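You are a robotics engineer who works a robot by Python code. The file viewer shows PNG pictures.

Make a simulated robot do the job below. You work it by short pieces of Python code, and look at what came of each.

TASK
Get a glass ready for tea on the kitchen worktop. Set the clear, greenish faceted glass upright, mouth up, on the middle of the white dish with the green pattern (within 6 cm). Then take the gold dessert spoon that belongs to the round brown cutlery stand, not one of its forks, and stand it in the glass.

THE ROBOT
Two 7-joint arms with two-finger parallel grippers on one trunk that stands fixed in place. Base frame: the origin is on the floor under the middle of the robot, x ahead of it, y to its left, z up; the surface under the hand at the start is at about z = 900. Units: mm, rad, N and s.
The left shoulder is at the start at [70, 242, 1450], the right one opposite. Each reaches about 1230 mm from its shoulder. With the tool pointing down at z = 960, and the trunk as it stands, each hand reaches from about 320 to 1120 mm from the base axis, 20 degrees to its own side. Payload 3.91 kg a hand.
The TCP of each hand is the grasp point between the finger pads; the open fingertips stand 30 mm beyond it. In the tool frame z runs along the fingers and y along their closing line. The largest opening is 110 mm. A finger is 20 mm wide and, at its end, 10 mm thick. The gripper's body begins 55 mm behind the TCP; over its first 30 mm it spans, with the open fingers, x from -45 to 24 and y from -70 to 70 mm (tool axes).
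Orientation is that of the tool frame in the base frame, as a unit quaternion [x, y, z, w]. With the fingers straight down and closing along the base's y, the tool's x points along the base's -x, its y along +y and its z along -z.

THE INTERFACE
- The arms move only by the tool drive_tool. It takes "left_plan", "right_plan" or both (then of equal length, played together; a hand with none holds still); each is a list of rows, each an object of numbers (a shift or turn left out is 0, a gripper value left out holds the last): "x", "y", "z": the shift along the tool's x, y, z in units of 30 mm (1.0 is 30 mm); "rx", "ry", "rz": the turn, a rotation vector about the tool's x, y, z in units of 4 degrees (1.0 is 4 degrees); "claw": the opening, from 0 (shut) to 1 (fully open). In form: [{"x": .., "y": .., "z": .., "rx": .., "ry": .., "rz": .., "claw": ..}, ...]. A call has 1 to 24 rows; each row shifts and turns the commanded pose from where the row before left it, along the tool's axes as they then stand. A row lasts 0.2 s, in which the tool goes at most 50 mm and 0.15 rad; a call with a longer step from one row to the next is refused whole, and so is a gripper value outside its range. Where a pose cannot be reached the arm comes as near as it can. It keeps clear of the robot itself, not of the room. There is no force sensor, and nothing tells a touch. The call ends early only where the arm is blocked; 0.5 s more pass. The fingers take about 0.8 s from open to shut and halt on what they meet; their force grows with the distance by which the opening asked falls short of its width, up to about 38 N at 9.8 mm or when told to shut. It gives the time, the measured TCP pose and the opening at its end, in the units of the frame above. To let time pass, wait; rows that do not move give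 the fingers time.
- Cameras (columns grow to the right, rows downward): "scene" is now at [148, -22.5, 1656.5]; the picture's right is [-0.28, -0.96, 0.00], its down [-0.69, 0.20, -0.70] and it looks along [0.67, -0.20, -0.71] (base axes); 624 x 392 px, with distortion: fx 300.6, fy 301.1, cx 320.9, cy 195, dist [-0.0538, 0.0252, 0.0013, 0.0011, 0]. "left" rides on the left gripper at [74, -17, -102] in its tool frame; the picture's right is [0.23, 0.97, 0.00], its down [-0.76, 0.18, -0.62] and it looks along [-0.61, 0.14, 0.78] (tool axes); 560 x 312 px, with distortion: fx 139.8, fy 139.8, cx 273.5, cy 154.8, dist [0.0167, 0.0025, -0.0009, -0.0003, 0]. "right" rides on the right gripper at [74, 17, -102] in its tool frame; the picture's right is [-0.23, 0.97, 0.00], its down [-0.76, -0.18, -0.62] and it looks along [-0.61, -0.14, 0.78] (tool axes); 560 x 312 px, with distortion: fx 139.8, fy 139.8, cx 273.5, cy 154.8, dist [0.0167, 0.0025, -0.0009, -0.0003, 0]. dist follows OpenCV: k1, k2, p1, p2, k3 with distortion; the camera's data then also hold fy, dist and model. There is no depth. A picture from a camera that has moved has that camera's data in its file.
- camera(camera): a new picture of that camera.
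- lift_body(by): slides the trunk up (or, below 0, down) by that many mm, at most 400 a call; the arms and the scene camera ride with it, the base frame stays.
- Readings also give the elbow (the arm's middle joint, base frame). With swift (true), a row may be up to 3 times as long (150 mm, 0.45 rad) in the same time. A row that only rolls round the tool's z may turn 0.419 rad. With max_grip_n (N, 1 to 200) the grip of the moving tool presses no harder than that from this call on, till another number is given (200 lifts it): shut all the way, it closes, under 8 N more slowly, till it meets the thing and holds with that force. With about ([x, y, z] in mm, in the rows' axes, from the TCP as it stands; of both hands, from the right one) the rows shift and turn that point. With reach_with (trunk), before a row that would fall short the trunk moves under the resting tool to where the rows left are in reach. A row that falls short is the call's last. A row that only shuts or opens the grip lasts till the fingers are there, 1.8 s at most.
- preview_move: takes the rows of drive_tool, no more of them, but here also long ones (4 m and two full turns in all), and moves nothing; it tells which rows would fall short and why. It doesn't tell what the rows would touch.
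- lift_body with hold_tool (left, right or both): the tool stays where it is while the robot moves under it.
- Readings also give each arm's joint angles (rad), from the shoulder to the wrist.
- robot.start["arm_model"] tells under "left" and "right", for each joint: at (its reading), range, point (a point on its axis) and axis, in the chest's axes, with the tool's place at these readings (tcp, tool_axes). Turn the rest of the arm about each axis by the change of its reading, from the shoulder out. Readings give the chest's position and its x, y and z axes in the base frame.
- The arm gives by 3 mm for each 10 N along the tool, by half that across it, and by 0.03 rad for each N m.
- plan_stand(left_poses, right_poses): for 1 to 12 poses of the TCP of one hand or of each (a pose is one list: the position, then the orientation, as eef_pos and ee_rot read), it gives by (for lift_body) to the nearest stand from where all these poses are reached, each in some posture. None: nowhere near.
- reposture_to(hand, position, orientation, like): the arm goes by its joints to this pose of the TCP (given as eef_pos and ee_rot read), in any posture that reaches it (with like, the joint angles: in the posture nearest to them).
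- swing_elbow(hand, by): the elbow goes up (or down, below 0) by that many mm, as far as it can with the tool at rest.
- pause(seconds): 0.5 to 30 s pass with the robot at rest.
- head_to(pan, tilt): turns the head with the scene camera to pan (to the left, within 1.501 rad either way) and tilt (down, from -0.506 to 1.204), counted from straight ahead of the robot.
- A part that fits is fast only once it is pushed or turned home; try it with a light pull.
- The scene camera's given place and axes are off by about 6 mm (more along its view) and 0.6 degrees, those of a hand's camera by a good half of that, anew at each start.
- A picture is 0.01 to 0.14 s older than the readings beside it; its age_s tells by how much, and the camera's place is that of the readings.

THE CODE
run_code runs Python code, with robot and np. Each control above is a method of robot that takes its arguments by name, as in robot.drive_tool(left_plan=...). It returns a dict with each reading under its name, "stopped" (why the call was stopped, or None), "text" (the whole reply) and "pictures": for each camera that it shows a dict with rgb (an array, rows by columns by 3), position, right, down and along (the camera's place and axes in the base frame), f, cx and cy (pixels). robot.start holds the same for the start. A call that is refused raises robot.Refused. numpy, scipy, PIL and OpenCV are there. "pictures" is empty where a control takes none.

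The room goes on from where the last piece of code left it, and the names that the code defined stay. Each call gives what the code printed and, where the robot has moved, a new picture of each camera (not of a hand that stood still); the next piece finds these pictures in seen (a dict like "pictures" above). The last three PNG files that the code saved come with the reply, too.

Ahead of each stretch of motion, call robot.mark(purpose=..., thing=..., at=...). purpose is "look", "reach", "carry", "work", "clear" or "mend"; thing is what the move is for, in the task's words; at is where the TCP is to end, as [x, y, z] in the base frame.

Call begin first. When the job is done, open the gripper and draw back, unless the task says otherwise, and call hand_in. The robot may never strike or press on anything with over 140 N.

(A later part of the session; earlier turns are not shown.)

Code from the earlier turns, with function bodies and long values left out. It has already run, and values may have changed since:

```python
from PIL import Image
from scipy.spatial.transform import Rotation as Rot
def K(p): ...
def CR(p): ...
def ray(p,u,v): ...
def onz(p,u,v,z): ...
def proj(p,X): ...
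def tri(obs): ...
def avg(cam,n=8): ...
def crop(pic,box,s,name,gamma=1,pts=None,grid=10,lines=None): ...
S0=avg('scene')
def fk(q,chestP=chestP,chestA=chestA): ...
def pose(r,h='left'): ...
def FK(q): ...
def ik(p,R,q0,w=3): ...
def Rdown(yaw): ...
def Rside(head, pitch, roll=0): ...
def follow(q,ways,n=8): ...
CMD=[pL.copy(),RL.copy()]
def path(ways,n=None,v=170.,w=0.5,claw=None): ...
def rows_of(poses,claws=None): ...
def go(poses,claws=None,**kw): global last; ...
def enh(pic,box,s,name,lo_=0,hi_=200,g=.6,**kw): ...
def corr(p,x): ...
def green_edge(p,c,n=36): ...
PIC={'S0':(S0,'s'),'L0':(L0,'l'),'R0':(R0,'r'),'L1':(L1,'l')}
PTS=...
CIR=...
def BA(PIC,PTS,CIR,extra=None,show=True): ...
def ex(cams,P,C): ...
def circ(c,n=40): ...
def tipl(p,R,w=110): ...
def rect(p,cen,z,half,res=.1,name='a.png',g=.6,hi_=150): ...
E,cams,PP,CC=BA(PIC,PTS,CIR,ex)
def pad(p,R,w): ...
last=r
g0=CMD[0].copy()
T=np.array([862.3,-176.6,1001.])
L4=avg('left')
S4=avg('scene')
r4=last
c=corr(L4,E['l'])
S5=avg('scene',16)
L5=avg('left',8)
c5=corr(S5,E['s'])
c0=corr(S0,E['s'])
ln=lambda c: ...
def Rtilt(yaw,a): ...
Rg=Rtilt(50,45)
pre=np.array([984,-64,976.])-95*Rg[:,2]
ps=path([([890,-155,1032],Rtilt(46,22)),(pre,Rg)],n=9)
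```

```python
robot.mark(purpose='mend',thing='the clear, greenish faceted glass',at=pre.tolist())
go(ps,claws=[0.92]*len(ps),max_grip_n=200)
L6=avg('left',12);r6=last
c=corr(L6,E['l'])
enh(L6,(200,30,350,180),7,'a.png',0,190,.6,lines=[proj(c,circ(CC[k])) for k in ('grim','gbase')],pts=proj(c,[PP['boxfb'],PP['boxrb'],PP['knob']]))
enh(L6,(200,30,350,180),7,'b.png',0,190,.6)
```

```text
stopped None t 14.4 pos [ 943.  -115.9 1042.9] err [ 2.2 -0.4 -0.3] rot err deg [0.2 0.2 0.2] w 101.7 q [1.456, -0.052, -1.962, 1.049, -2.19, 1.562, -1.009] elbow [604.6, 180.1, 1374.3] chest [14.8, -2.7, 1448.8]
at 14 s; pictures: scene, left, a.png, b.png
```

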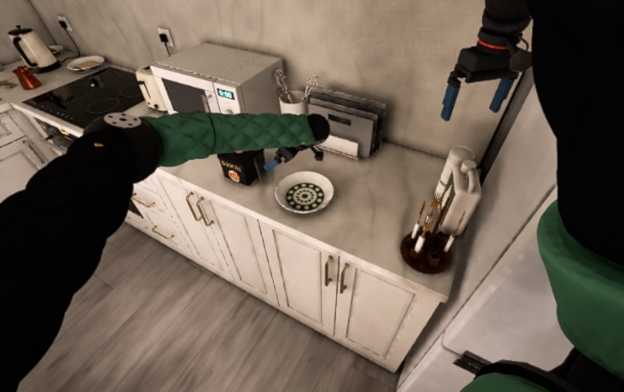

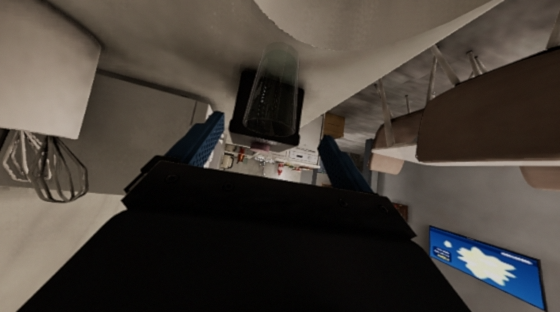

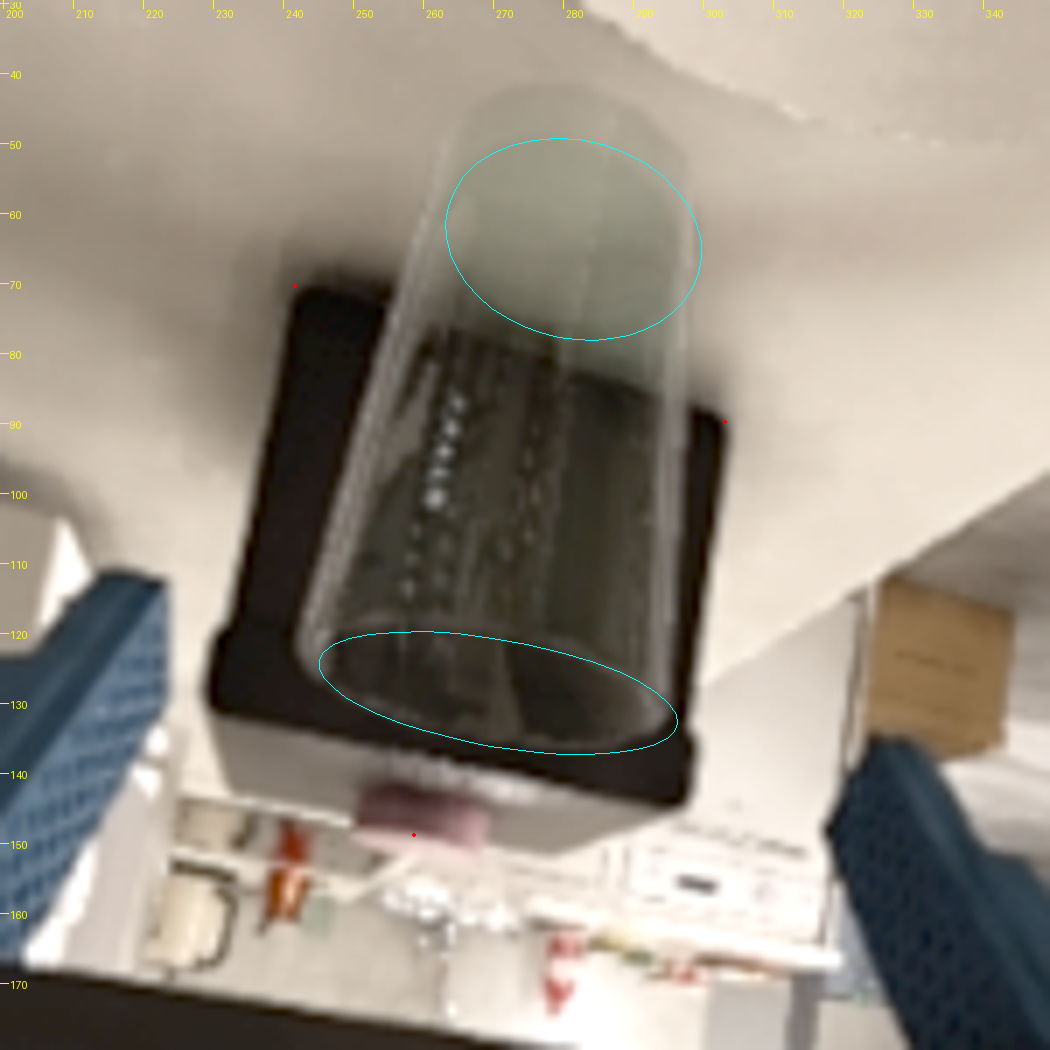

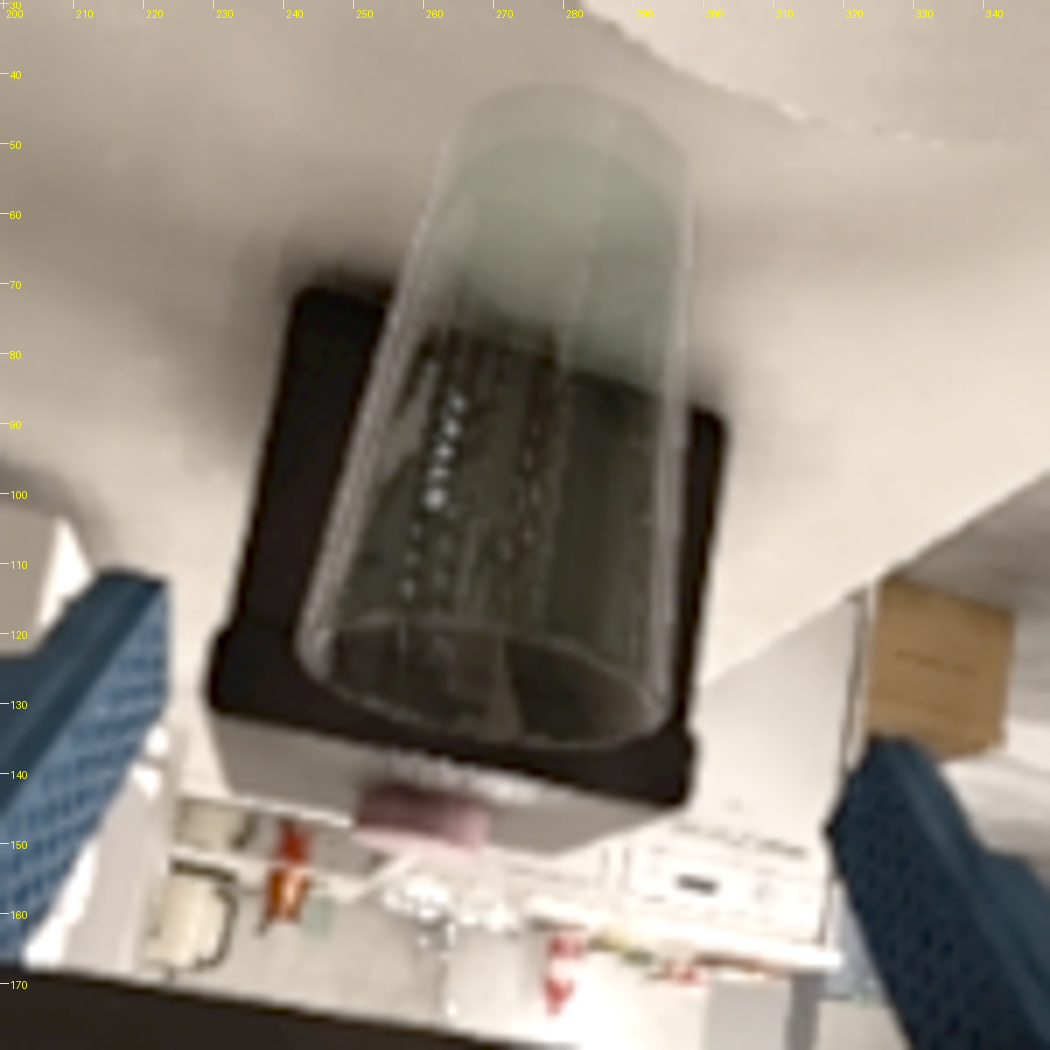

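```python
PIC['L6']=(L6,'l');PIC['L5']=(L5,'l');PIC['S5']=(S5,'s')
PTS['boxfb'][1].append(('L6',303.3,88.6));PTS['boxrb'][1].append(('L6',241.5,70.0))
PTS['dishc'][1].append(('L5',273.8,107.6))
cc=corr(L5,E['l']); g5=green_edge(cc,[861,-178,909,66],36); g5=g5[g5[:,1]<138]
CIR['green'][1].append(('L5',g5))
CIR['drim'][1].append(('L5',[(190.3,85),(195,57),(208,31),(193,113),(205,140),(222,156),(358.7,88),(355,60),(345,33),(352,118),(338,146)]))
CIR['grim2']=([982,-66,1005,36.6],[('L6',[(241.7,122),(245,127.5),(257,132.5),(270,135.3),(282,136.2),(292,134.8),(295.3,131),(275,119.3),(259,117.2),(288,124)])])
CIR['gbase2']=([982,-66,905,27.6],[('L6',[(277,41.3),(268,43.3),(287,43.5),(296,50),(263.5,48.5)]),('S5',[(266.5,185.2),(261.5,183.3),(272.7,182)])])
def ex2(cams,P,C): return ex(cams,P,C)+[*(C['grim2'][:2]-C['gbase2'][:2])/.5,(C['gbase2'][2]-C['gbase'][2])/.2,(C['gbase2'][3]-C['gbase'][3])/.3,(C['grim2'][2]-C['grim'][2])/.2,(C['grim2'][3]-C['grim'][3])/.3]
E,cams,PP,CC=BA(PIC,PTS,CIR,ex2)
c=cams['L6']
enh(L6,(220,30,330,160),8,'a.png',0,190,.6,lines=[proj(c,circ(CC[k])) for k in ('grim2','gbase2')],pts=proj(c,[PP['boxfb'],PP['boxrb'],PP['knob']]))
c=cams['L5']
enh(L5,(170,0,380,180),5,'b.png',0,230,.8,lines=[proj(c,circ(CC[k])) for k in ('green','drim')],pts=g5)
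```

```text
s [0.96, 0.21, -7.17, 0.05, -0.11, -0.23]
l [0.58, 2.32, 1.02, 0.21, 0.05, -0.09]
r [0.2, -1.42, 3.84, -0.14, 0.07, 0.11]
boxfb [974.2   7.4 903.4] +- [1.  1.2 1.1] rms 1.1
knob [1054.8    8.  1021.3] +- [1.5 1.4 1.9] rms 0.2
boxrb [1055.8  -72.5  903.5] +- [1.3 1.1 1.1] rms 1.2
dishc [ 860.7 -177.3  907.6] +- [1.  1.1 1.7] rms 1.0
sock1 [ 491.5 -453.5  956.1] +- [2.  2.  4.4] rms 0.4
sock2 [ 548.8 -510.4  957.5] +- [2.2 2.3 5.1] rms 0.1
green [ 860.7 -177.3  907.5   67.7] +- [1.  1.1 1.3 0.2] rms 0.2
drim [ 860.8 -176.8  935.7   99.7] +- [1.  1.1 1.3 0.2] rms 1.2
grim [ 986.   -59.8 1006.5   36.5] +- [1.  1.  1.2 0.3] rms 1.6
gbase [986.1 -59.7 903.1  27.2] +- [1.  1.1 1.2 0.5] rms 0.6
grim2 [ 984.2  -68.2 1006.6   36.5] +- [1.1 1.4 1.2 0.3] rms 0.4
gbase2 [984.1 -68.3 903.1  27.3] +- [1.1 1.4 1.2 0.6] rms 0.9
extra [-0.2 -0.3 -0.6  0.1 -0.   0.2  0.2  1.   0.2  0.1 -0.2  0.4  0.3  0.2]
at 14 s; pictures: a.png, b.png
```

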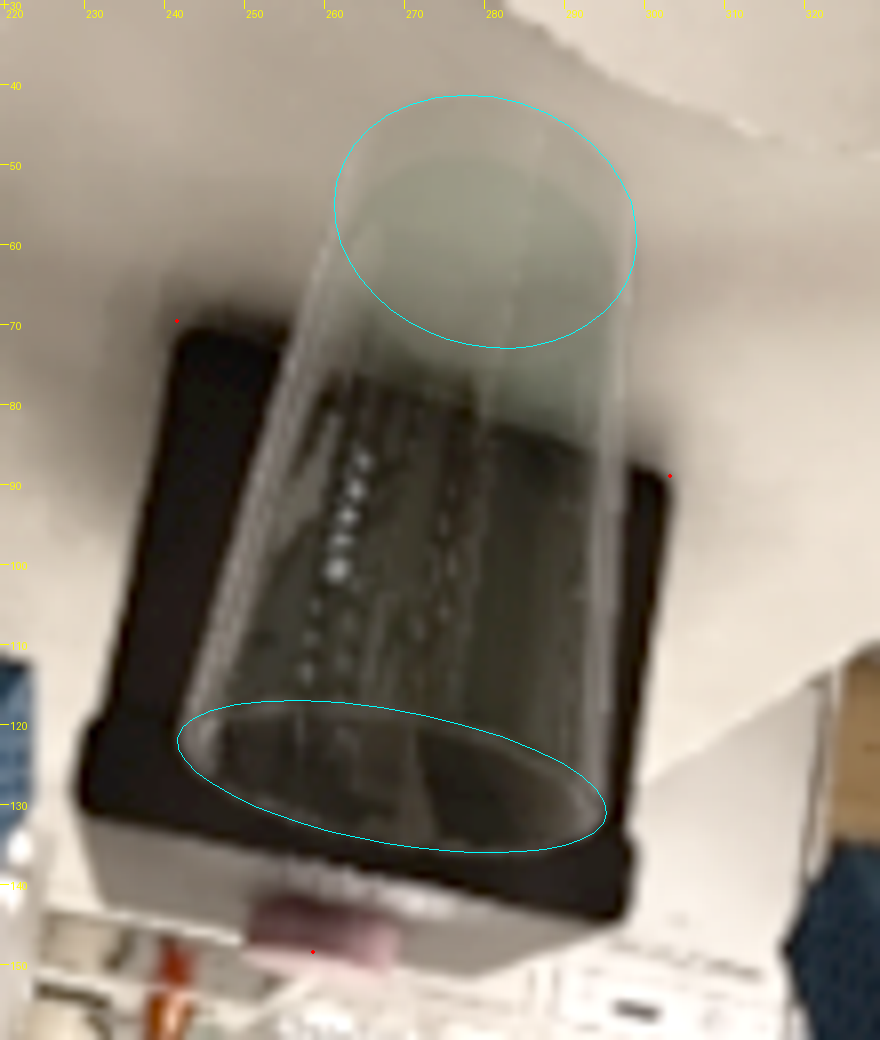

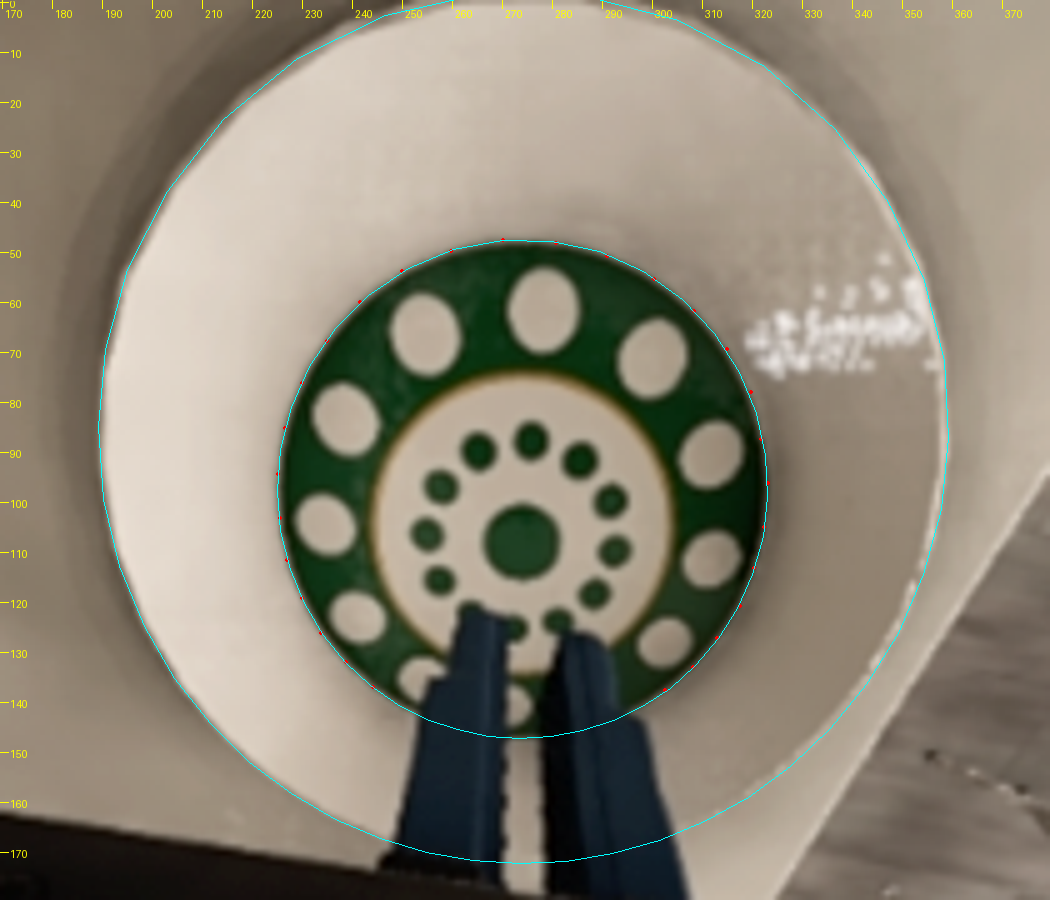

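```python
CMD[0]=pose(last)[0]
h=np.array([np.cos(np.radians(50)),np.sin(np.radians(50)),0])
G2=np.array([984.2,-68.2,975])-3*h
ps=path([(G2-45*Rg[:,2],Rg),(G2,Rg)],n=6)
robot.mark(purpose='mend',thing='the clear, greenish faceted glass',at=G2.tolist())
go(ps)
p,R=pose(last); off=R.T@(np.array([984.2,-68.2,975])-p); print('glass axis in tool',off)
L7=avg('left',6)
if abs(off[1])<3 and np.linalg.norm(p-G2)<5 and not last['stopped']:
    last=robot.drive_tool(left_plan=[{'claw':0.0}]); print(last['clock'],last['left_width'],last['left_eef_pos'])
L8=avg('left',8)
enh(L7,(190,30,370,190),5,'a.png',0,190,.6)
enh(L8,(190,30,370,190),5,'b.png',0,190,.6)
```

```text
stopped None t 16.0 pos [982.  -69.  974.6] err [-0.3  1.5 -0.4] rot err deg [0.1 0.1 0.1] w 101.7 q [1.377, -0.054, -2.002, 0.892, -2.224, 1.433, -1.066] elbow [593.6, 178.2, 1331.3] chest [15.1, -2.2, 1448.8]
glass axis in tool [-1.7 -1.2  1.1]
17.1 67.0 [981.2, -69.6, 974.5]
at 17 s; pictures: scene, left, a.png, b.png
```

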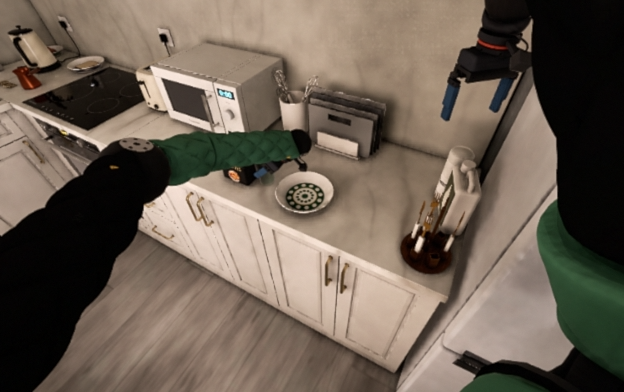

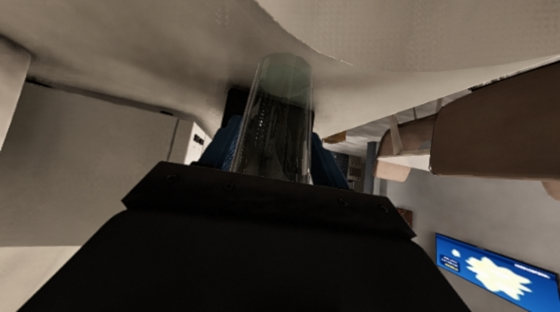

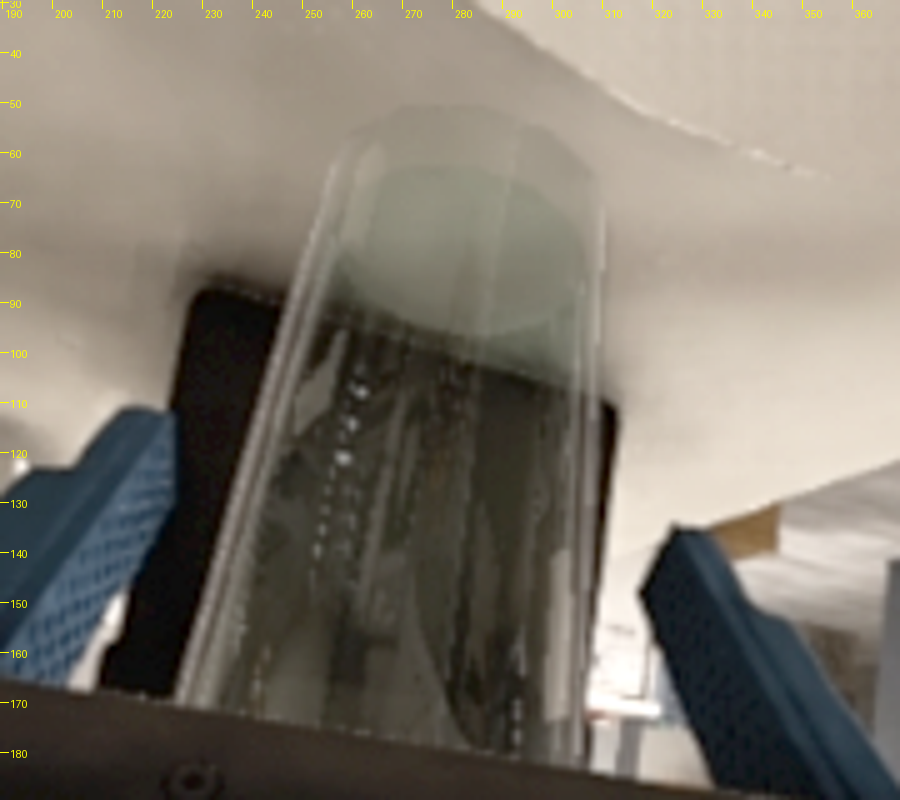

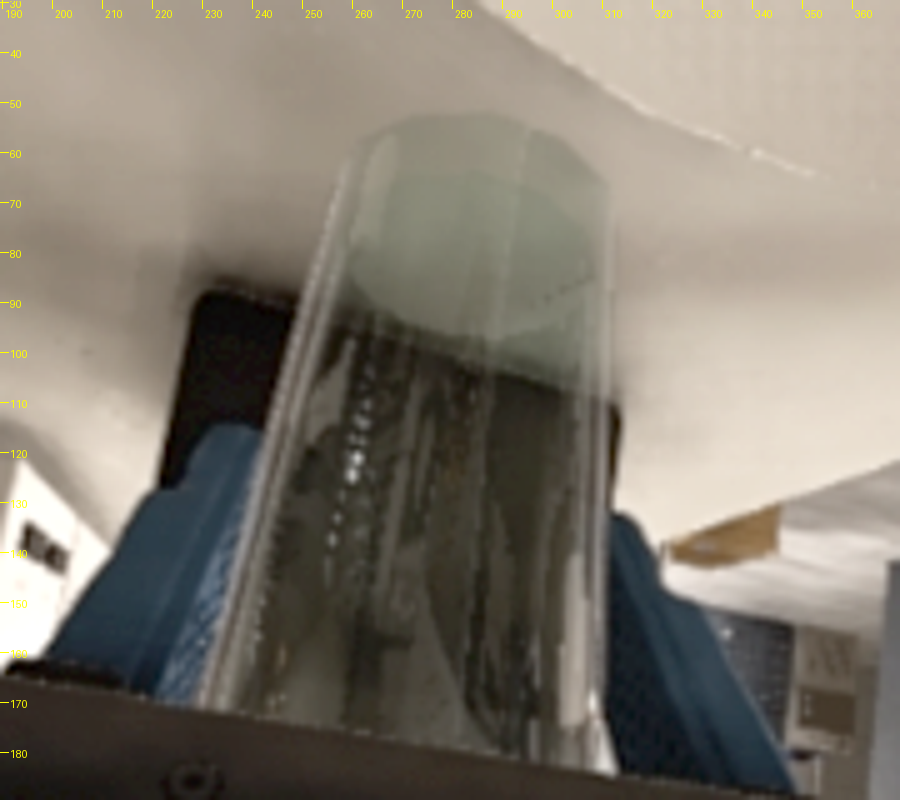

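```python
CMD[0]=pose(last)[0]; g0=CMD[0].copy()
ps=path([(g0+[-2,-2,25],Rg),(g0+[-16,-15,56],Rg)],n=6)
robot.mark(purpose='carry',thing='the clear, greenish faceted glass',at=[858.5,-180,979])
go(ps)
L9=avg('left',8)
enh(L9,(190,30,370,190),5,'a.png',0,190,.6)
```

```text
stopped None t 18.9 pos [ 965.8  -85.  1031.2] err [ 0.6 -0.4  0.7] rot err deg [-0.1  0.1  0.2] w 67.0 q [1.433, -0.024, -1.955, 1.011, -2.22, 1.517, -1.045] elbow [603.2, 193.3, 1366.4] chest [15.4, -1.8, 1452.7]
at 19 s; pictures: scene, left, a.png
```

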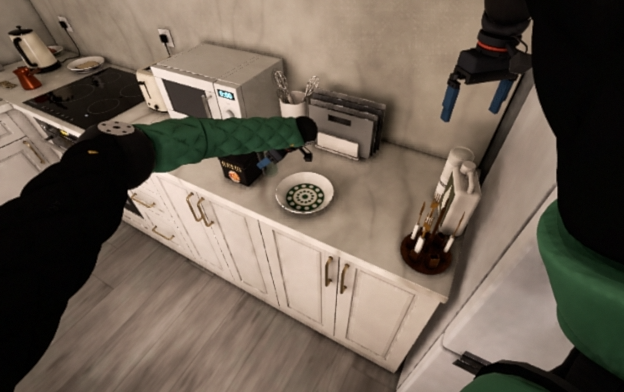

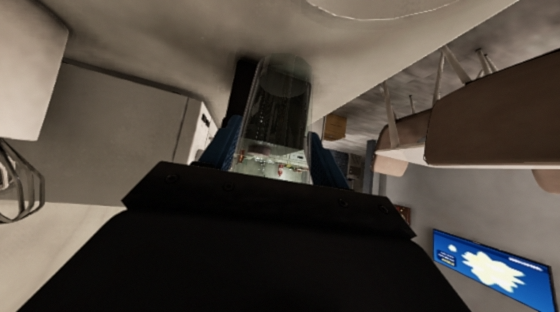

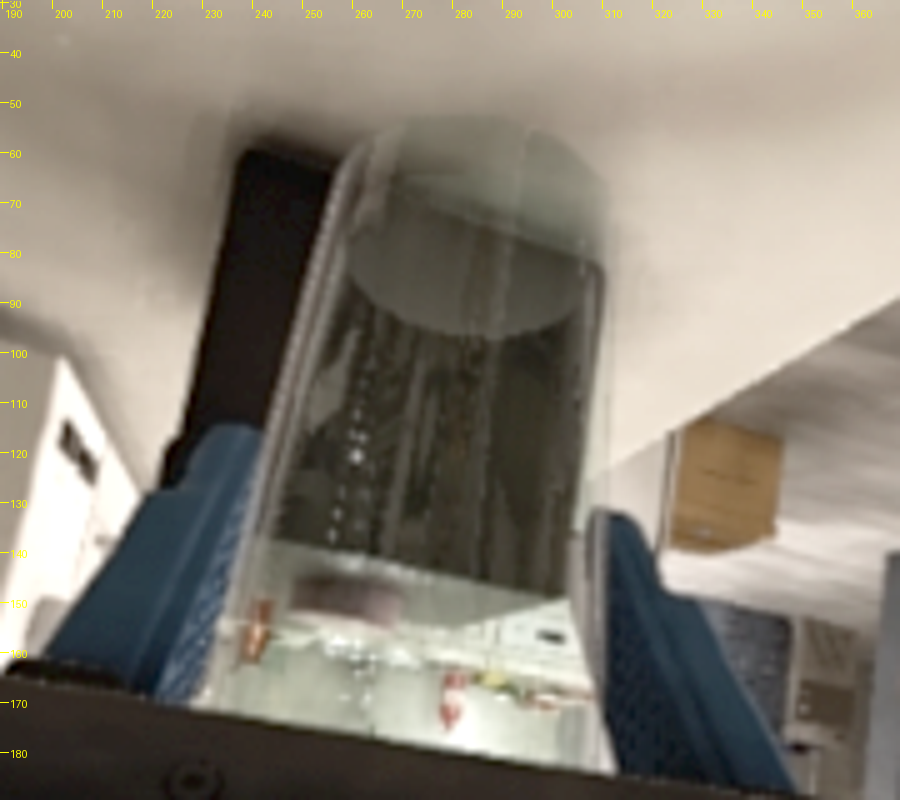

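```python
CMD[0]=pose(last)[0]; g0=CMD[0].copy()
T=np.r_[np.array([860.7,-177.3])-3*h[:2],978.3]
ps=path([(np.r_[g0[:2]*.35+T[:2]*.65,1033],Rg),(T+[4,4,30],Rg),(T+[0,0,7],Rg)],n=10)
ps+=[(T+[0,0,3],Rg),(T,Rg)]
print(np.array([p for p,R in ps]))
robot.mark(purpose='carry',thing='the clear, greenish faceted glass',at=T.tolist())
go(ps)
L10=avg('left',8);S10=avg('scene',8);r10=last
c=corr(L10,E['l'])
enh(L10,(190,10,370,190),5,'a.png',0,220,.7,lines=[proj(c,circ([860.7,-177.3,907.5,27.3])),proj(c,circ(CC['green']))])
crop(S10,(255,140,365,220),9,'b.png',.7)
```

```text
[[ 959.9  -90.2 1031.6]
 [ 946.5 -102.2 1032.3]
 [ 931.4 -115.5 1032.7]
 [ 916.8 -128.4 1032.9]
 [ 902.7 -140.8 1033. ]
 [ 888.3 -153.3 1031.4]
 [ 873.1 -166.4 1022.1]
 [ 863.  -175.4 1008.8]
 [ 859.3 -178.9  993.4]
 [ 858.8 -179.6  985.3]
 [ 858.8 -179.6  981.3]
 [ 858.8 -179.6  978.3]]
stopped None t 21.6 pos [ 857.9 -180.3  982.1] err [-0.9 -0.7  3.8] rot err deg [ 0.2 -0.1  0.1] w 67.0 q [1.372, -0.129, -1.984, 1.093, -2.225, 1.62, -0.869] elbow [589.1, 139.4, 1331.9] chest [14.3, -2.9, 1452.5]
at 22 s; pictures: scene, left, a.png, b.png
```

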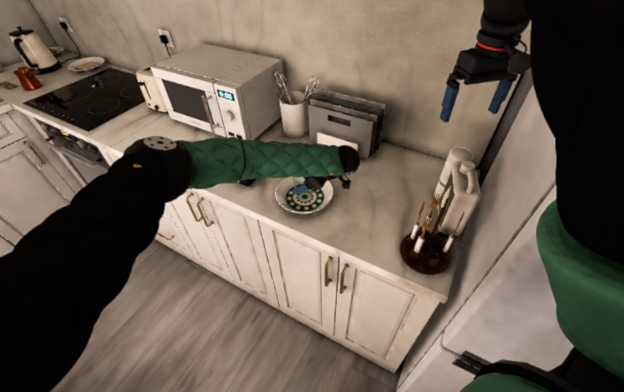

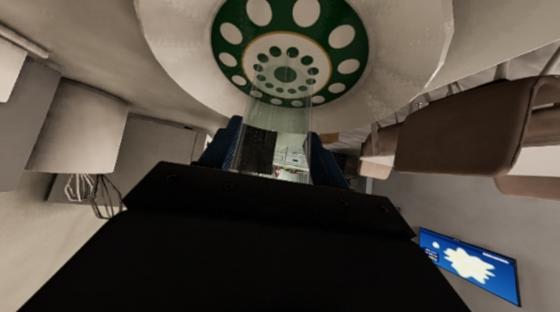

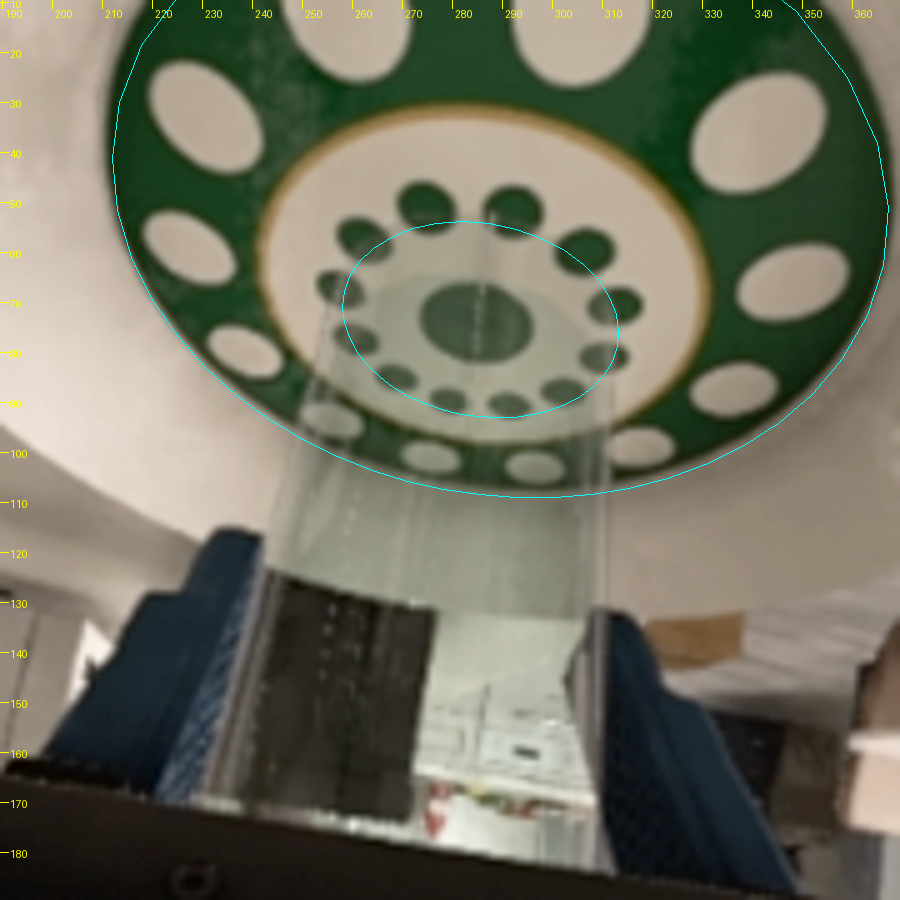

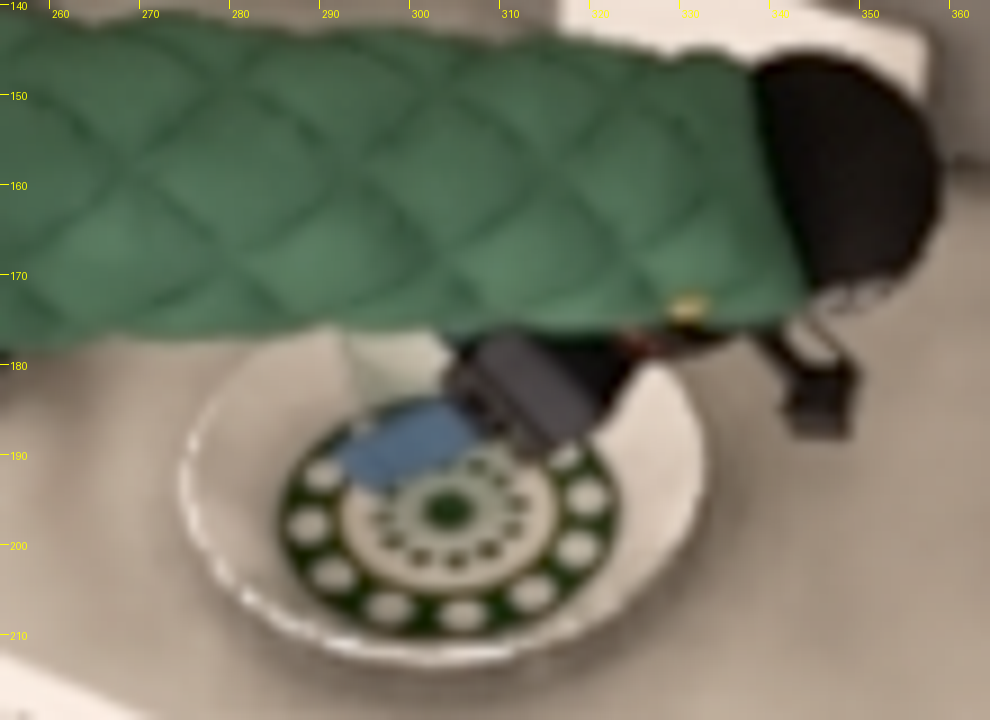

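```python
R1=avg('right',24);S11=avg('scene',24)
enh(R1,(245,10,305,90),13,'a.png',0,190,.6)
enh(S11,(392,185,472,280),11,'b.png',0,220,.55)
a=L9['rgb'][40:110,240:320];b=L10['rgb'][40:110,240:320]
Image.fromarray(np.hstack([a,b])).resize((1280,560),Image.BICUBIC).save('c.png')
print(R1['position'],S11['position'])
```

```text
[ 514.  -465.6 1464.9] [ 147.1  -27.6 1659.9]
at 22 s; pictures: a.png, b.png, c.png
```

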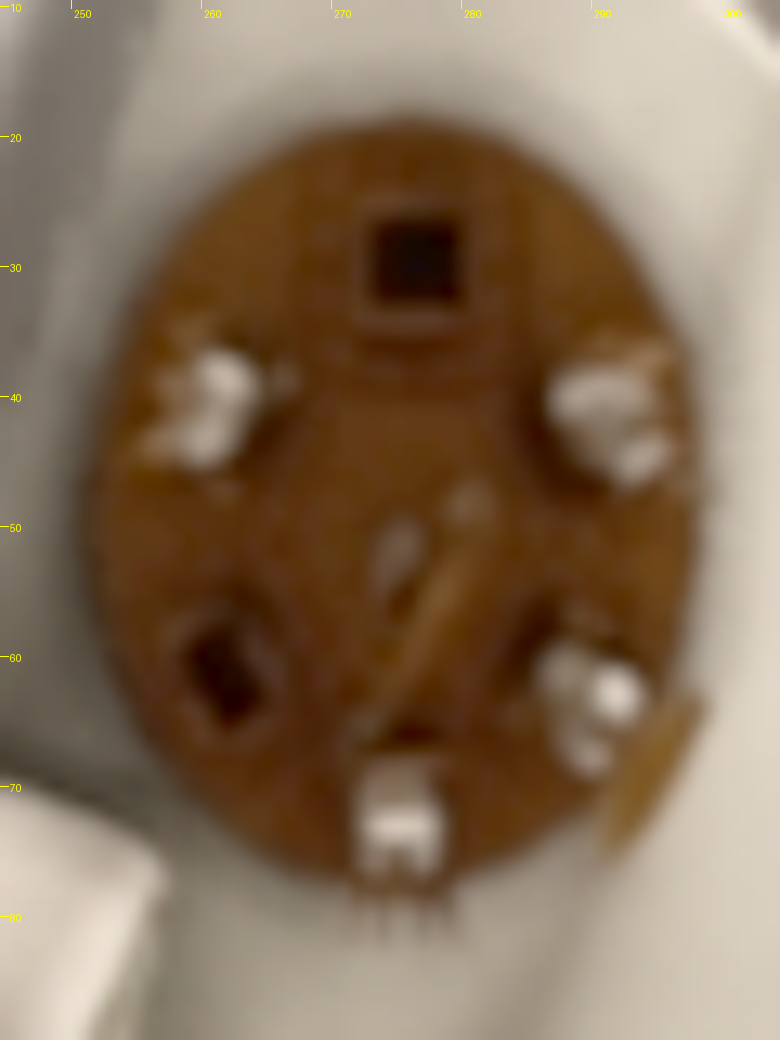

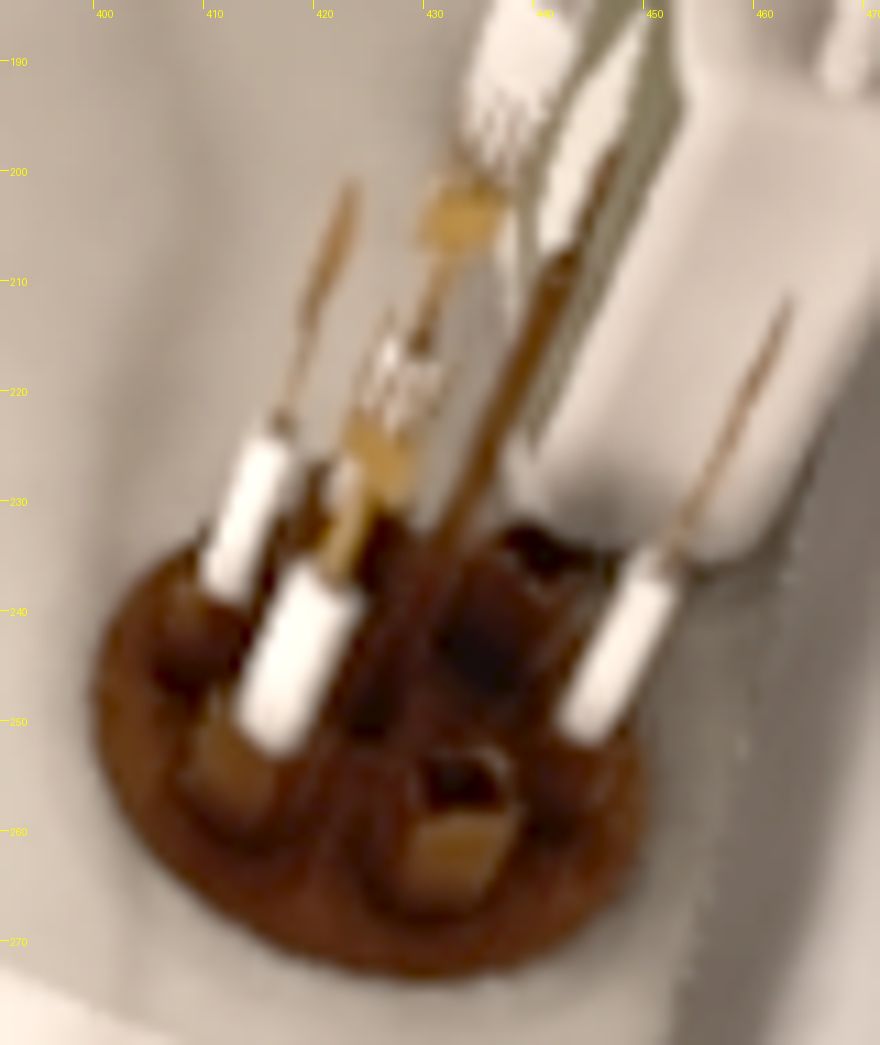

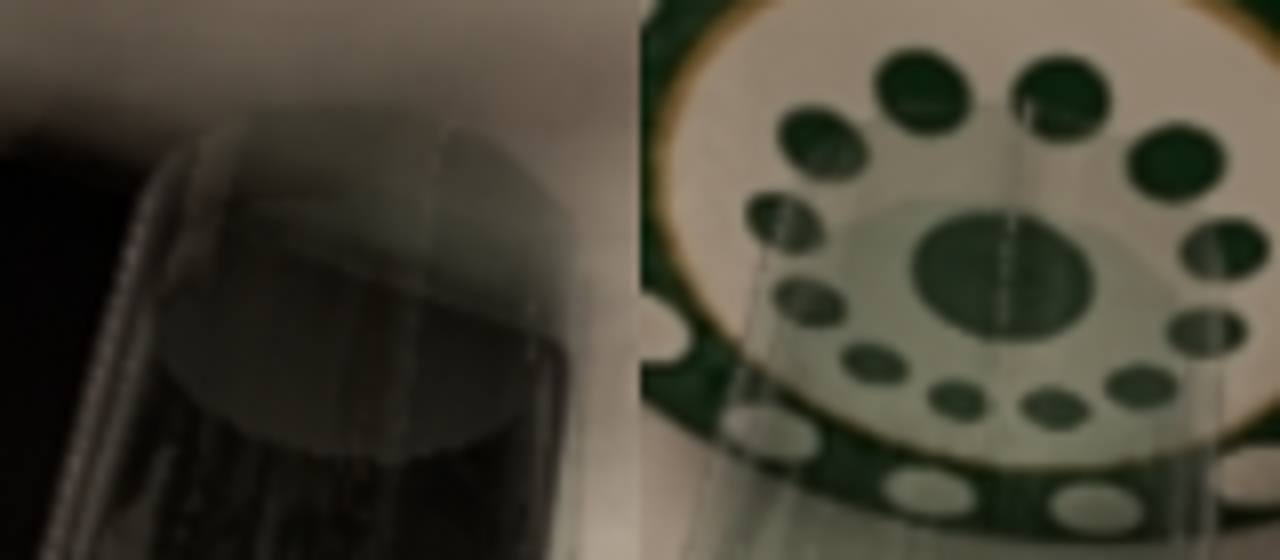

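```python
PIC['R1']=(R1,'r');PIC['S11']=(S11,'s');PIC['L10']=(L10,'l')
PTS['sock1'][1].extend([('R1',276.3,29.3),('S11',433.5,255.3)])
PTS['sock2'][1].extend([('R1',261.8,61.3),('S11',440.3,234.7)])
PTS['sp_htop']=([568,-428,1010],[('R1',290.5,63.8),('S11',416.2,224.3),('S0',417.5,224.3)])
PTS['sp_tip']=([574,-427,1100],[('R1',294.7,69),('S11',423.6,200.5),('S0',425,200)])
PTS['fn_htop']=([520,-420,1010],[('R1',291.7,42),('S11',421.2,237.8),('S0',422.3,237.3)])
PTS['fr_htop']=([500,-490,1010],[('R1',260.3,41),('S11',451.5,236.7),('S0',452.4,236.3)])
PTS['dishc'][1].append(('L10',284.8,73.5))
cc=corr(L10,E['l']); g10=green_edge(cc,[861,-177,908,67],36); g10=g10[(g10[:,1]<95)]
CIR['green'][1].append(('L10',g10))
CIR['stand']=([528,-464,915,72],[('R1',[(276,18.5),(264,21),(255,31),(250.8,48),(253,62),(260,73),(270,77.7),(298.3,50),(297,36),(288,22.5)]),('S11',[(399.7,249),(402,239),(407,234.3)])])
E,cams,PP,CC=BA(PIC,PTS,CIR,ex2)
c=cams['S11']
for nm,uv in (('sp low',(412,238)),('fn low',(416,251)),('fr low',(444.5,250.5))): print(nm,onz(c,*uv,PP['sock1'][2]))
```

```text
s [2.86, 2.91, -6.72, 0.06, -0.0, -0.61]
l [1.69, 0.86, 3.17, 0.18, 0.15, -0.11]
r [1.29, 0.1, 3.58, -0.24, 0.17, 0.2]
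boxfb [973.7   7.1 902.7] +- [1.  1.  0.9] rms 0.9
knob [1053.6    7.6 1020. ] +- [1.5 1.3 1.7] rms 0.4
boxrb [1054.5  -72.3  902.9] +- [1.2 1.  1. ] rms 1.3
dishc [ 860.5 -177.2  903.4] +- [1.  0.9 0.6] rms 1.3
sock1 [ 490.5 -453.6  950.6] +- [2.  1.9 4.1] rms 0.7
sock2 [ 549. -512.  949.] +- [2.2 2.2 4.6] rms 0.3
sp_htop [ 569.3 -431.2 1001.6] +- [2.1 1.7 3.7] rms 0.5
sp_tip [ 570.5 -429.8 1098.5] +- [2.  1.7 3.2] rms 0.9
fn_htop [ 524.5 -421.2 1001.7] +- [2.  1.7 3.6] rms 0.4
fr_htop [ 503.5 -500.2 1002.9] +- [2.1 2.2 4.2] rms 0.9
green [ 860.5 -177.2  904.7   67.9] +- [1.  0.9 0.5 0.2] rms 0.4
drim [ 860.2 -176.4  933.3   99.7] +- [1.  0.9 0.8 0.2] rms 1.2
grim [ 985.1  -59.8 1004.8   36.2] +- [1.  0.9 0.7 0.3] rms 1.6
gbase [985.2 -59.7 902.3  27.2] +- [1.  0.9 1.  0.5] rms 0.7
grim2 [ 984.1  -67.2 1004.9   36.3] +- [1.1 1.3 0.7 0.3] rms 0.4
gbase2 [984.  -67.3 902.2  27.3] +- [1.1 1.2 1.  0.6] rms 0.8
stand [ 537.1 -469.1  899.5   76.5] +- [2.1 2.  5.4 0.9] rms 0.5
extra [-0.3 -0.4 -0.9  0.3 -0.   0.1 -0.6  1.7  0.3  0.2 -0.2  0.4  0.5  0.3]
sp low [ 562.  -425.7  950.6]
fn low [ 518.6 -414.8  950.6]
fr low [ 496.2 -492.6  950.6]
at 22 s; pictures: none, as the robot has not moved
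```

```python
robot.mark(purpose='clear',thing='the clear, greenish faceted glass',at=[822,-223,1039])
last=robot.drive_tool(left_plan=[{'claw':0.9}]); print(last['clock'],last['left_width'],last['left_eef_pos'])
L11=avg('left',8); r11=last
enh(L11,(190,10,370,190),5,'a.png',0,220,.7)
print(np.round(Rtilt(45.5,-78)-Rside(-134.5,12),3).max())
```

```text
22.8 98.9 [857.9, -179.6, 977.3]
0.0
at 23 s; pictures: scene, left, a.png
```

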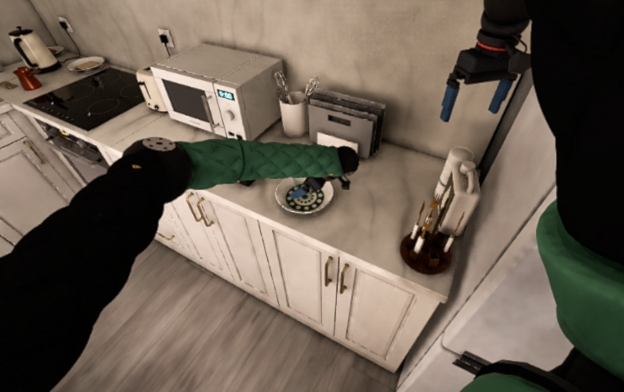

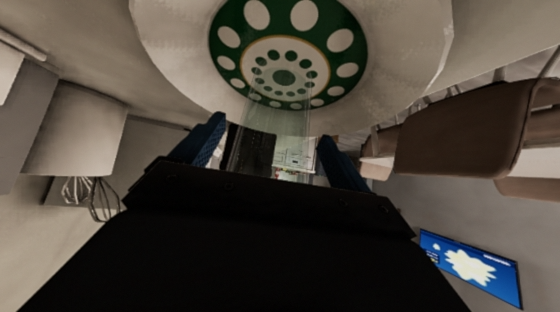

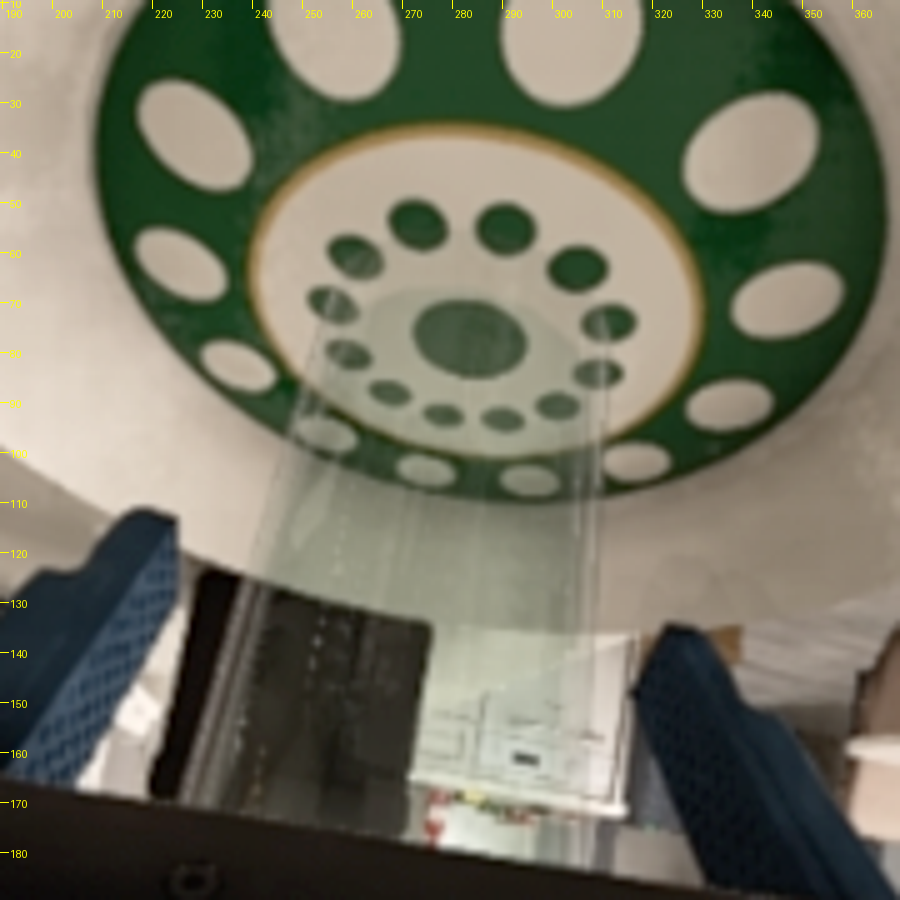

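```python
CMD[0]=pose(last)[0]; g0=CMD[0].copy()
W1=g0-88*Rg[:,2]
ps=path([(W1,Rg)],n=5)
go(ps)
L12=avg('left',10); r12=last
c=corr(L12,E['l'])
enh(L12,(220,20,340,160),7,'a.png',0,220,.8,lines=[proj(c,circ([860.5,-177.2,907,27.3])),proj(c,circ([860.5,-177.2,1010,36.4]))])
enh(L12,(220,20,340,160),7,'b.png',0,220,.8)
CMD[0]=pose(last)[0]
hd=np.array([np.cos(np.radians(-134.5)),np.sin(np.radians(-134.5)),0])
SP=np.array([569.3,-431,972.])
pre=SP-75*hd+[0,0,20]
ps=path([([750,-292,1035],Rtilt(47,0)),([668,-335,1012],Rtilt(45.5,-45)),(pre,Rtilt(45.5,-78))],n=24)
print(robot.preview_move(left_plan=rows_of(ps))['text'])
q=np.array(last['left_joint angles'])
for p,R in ps[::2]+ps[-1:]:
    q,e=ik(p,R,q); print(p,'tip',p+30*R[:,2],'cam',p+R@[85,-19,-114],'wrist',p-190*R[:,2],'elbow',FK(q)[2][3],np.round(q,2).tolist())
print(max(np.linalg.norm([r['rx'],r['ry'],r['rz']])*4/57.3 for r in rows_of(ps)))
```

```text
stopped None t 24.3 pos [ 817.2 -227.4 1040.4] err [-0.7 -0.1  0.9] rot err deg [-0.3  0.1 -0. ] w 98.9 q [1.426, -0.157, -1.927, 1.187, -2.182, 1.73, -0.827] elbow [591.5, 123.1, 1361.1] chest [14.4, -3.3, 1450.2]
every row is in reach
[ 815.4 -229.7 1040.4] tip [ 828.7 -213.8 1018.7] cam [ 739.7 -349.2 1064.2] wrist [ 731.  -330.  1177.9] elbow [ 602.9  121.  1353.3] [1.42, -0.16, -1.92, 1.18, -2.17, 1.72, -0.83]
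[ 806.5 -240.3 1040.2] tip [ 818.2 -226.5 1016.3] cam [ 732.3 -356.5 1079.7] wrist [ 732.3 -327.8 1191.6] elbow [ 604.   130.2 1347.8] [1.41, -0.14, -1.87, 1.2, -2.13, 1.68, -0.85]
[ 790.5 -257.6 1039.2] tip [ 799.1 -247.7 1012.2] cam [ 721.5 -365.2 1104.5] wrist [ 736.1 -320.5 1210.1] elbow [ 604.3  146.3 1334.2] [1.38, -0.11, -1.78, 1.22, -2.06, 1.62, -0.89]
[ 772.1 -274.7 1037.5] tip [ 776.9 -269.4 1008.4] cam [ 712.7 -369.  1127.8] wrist [ 742.  -308.7 1222. ] elbow [ 602.3  163.1 1314.1] [1.33, -0.08, -1.69, 1.24, -1.97, 1.55, -0.93]
[ 752.8 -290.  1035.3] tip [ 753.4 -289.3 1005.3] cam [ 706.6 -367.7 1146.7] wrist [ 749.  -294.2 1225.2] elbow [ 597.3  178.6 1289. ] [1.28, -0.05, -1.6, 1.26, -1.88, 1.48, -0.99]
[ 731.7 -302.8 1031.7] tip [ 728.  -306.8 1002.2] cam [ 702.  -361.6 1159.2] wrist [ 755.2 -277.9 1218.6] elbow [ 588.4  192.4 1258.7] [1.22, -0.02, -1.52, 1.27, -1.78, 1.42, -1.05]
[ 708.6 -313.7 1025.5] tip [ 700.6 -322.   997.8] cam [ 698.  -352.  1163.4] wrist [ 759.  -261.3 1201.1] elbow [ 574.7  203.6 1223.7] [1.14, -0.0, -1.45, 1.28, -1.68, 1.38, -1.12]
[ 685.7 -324.5 1018.2] tip [ 673.8 -336.7  993.5] cam [ 695.6 -341.5 1160.3] wrist [ 761.1 -247.2 1174.5] elbow [ 556.   209.3 1186. ] [1.06, 0.0, -1.37, 1.27, -1.57, 1.34, -1.19]
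[ 665.2 -337.  1011. ] tip [ 649.9 -352.6  990.5] cam [ 696.2 -332.6 1151. ] wrist [ 762.3 -238.3 1141.1] elbow [ 532.9  206.6 1148.7] [0.97, -0.0, -1.3, 1.25, -1.46, 1.32, -1.28]
[ 647.1 -351.6 1003.9] tip [ 629.1 -369.9  988.4] cam [ 698.4 -326.6 1135.6] wrist [ 761.3 -235.6 1102.1] elbow [ 506.2  195.  1113.7] [0.88, -0.02, -1.22, 1.2, -1.34, 1.32, -1.38]
[ 631.8 -366.5  997. ] tip [ 612.  -386.6  986.8] cam [ 700.3 -323.9 1115.7] wrist [ 757.1 -239.  1061.6] elbow [ 479.2  176.7 1085.1] [0.81, -0.06, -1.16, 1.15, -1.24, 1.34, -1.47]
[ 623.5 -375.6  992.9] tip [ 603.1 -396.4  985.9] cam [ 701.1 -323.8 1101.9] wrist [ 753.1 -243.7 1036.8] elbow [ 463.1  162.9 1071.1] [0.77, -0.09, -1.12, 1.1, -1.18, 1.36, -1.53]
[ 621.9 -377.5  992. ] tip [ 601.3 -398.4  985.8] cam [ 701.2 -323.9 1098.8] wrist [ 752.1 -245.  1031.5] elbow [ 459.8  159.7 1068.4] [0.76, -0.09, -1.11, 1.09, -1.16, 1.36, -1.54]
0.10590444797139177
at 24 s; pictures: scene, left, a.png, b.png
```

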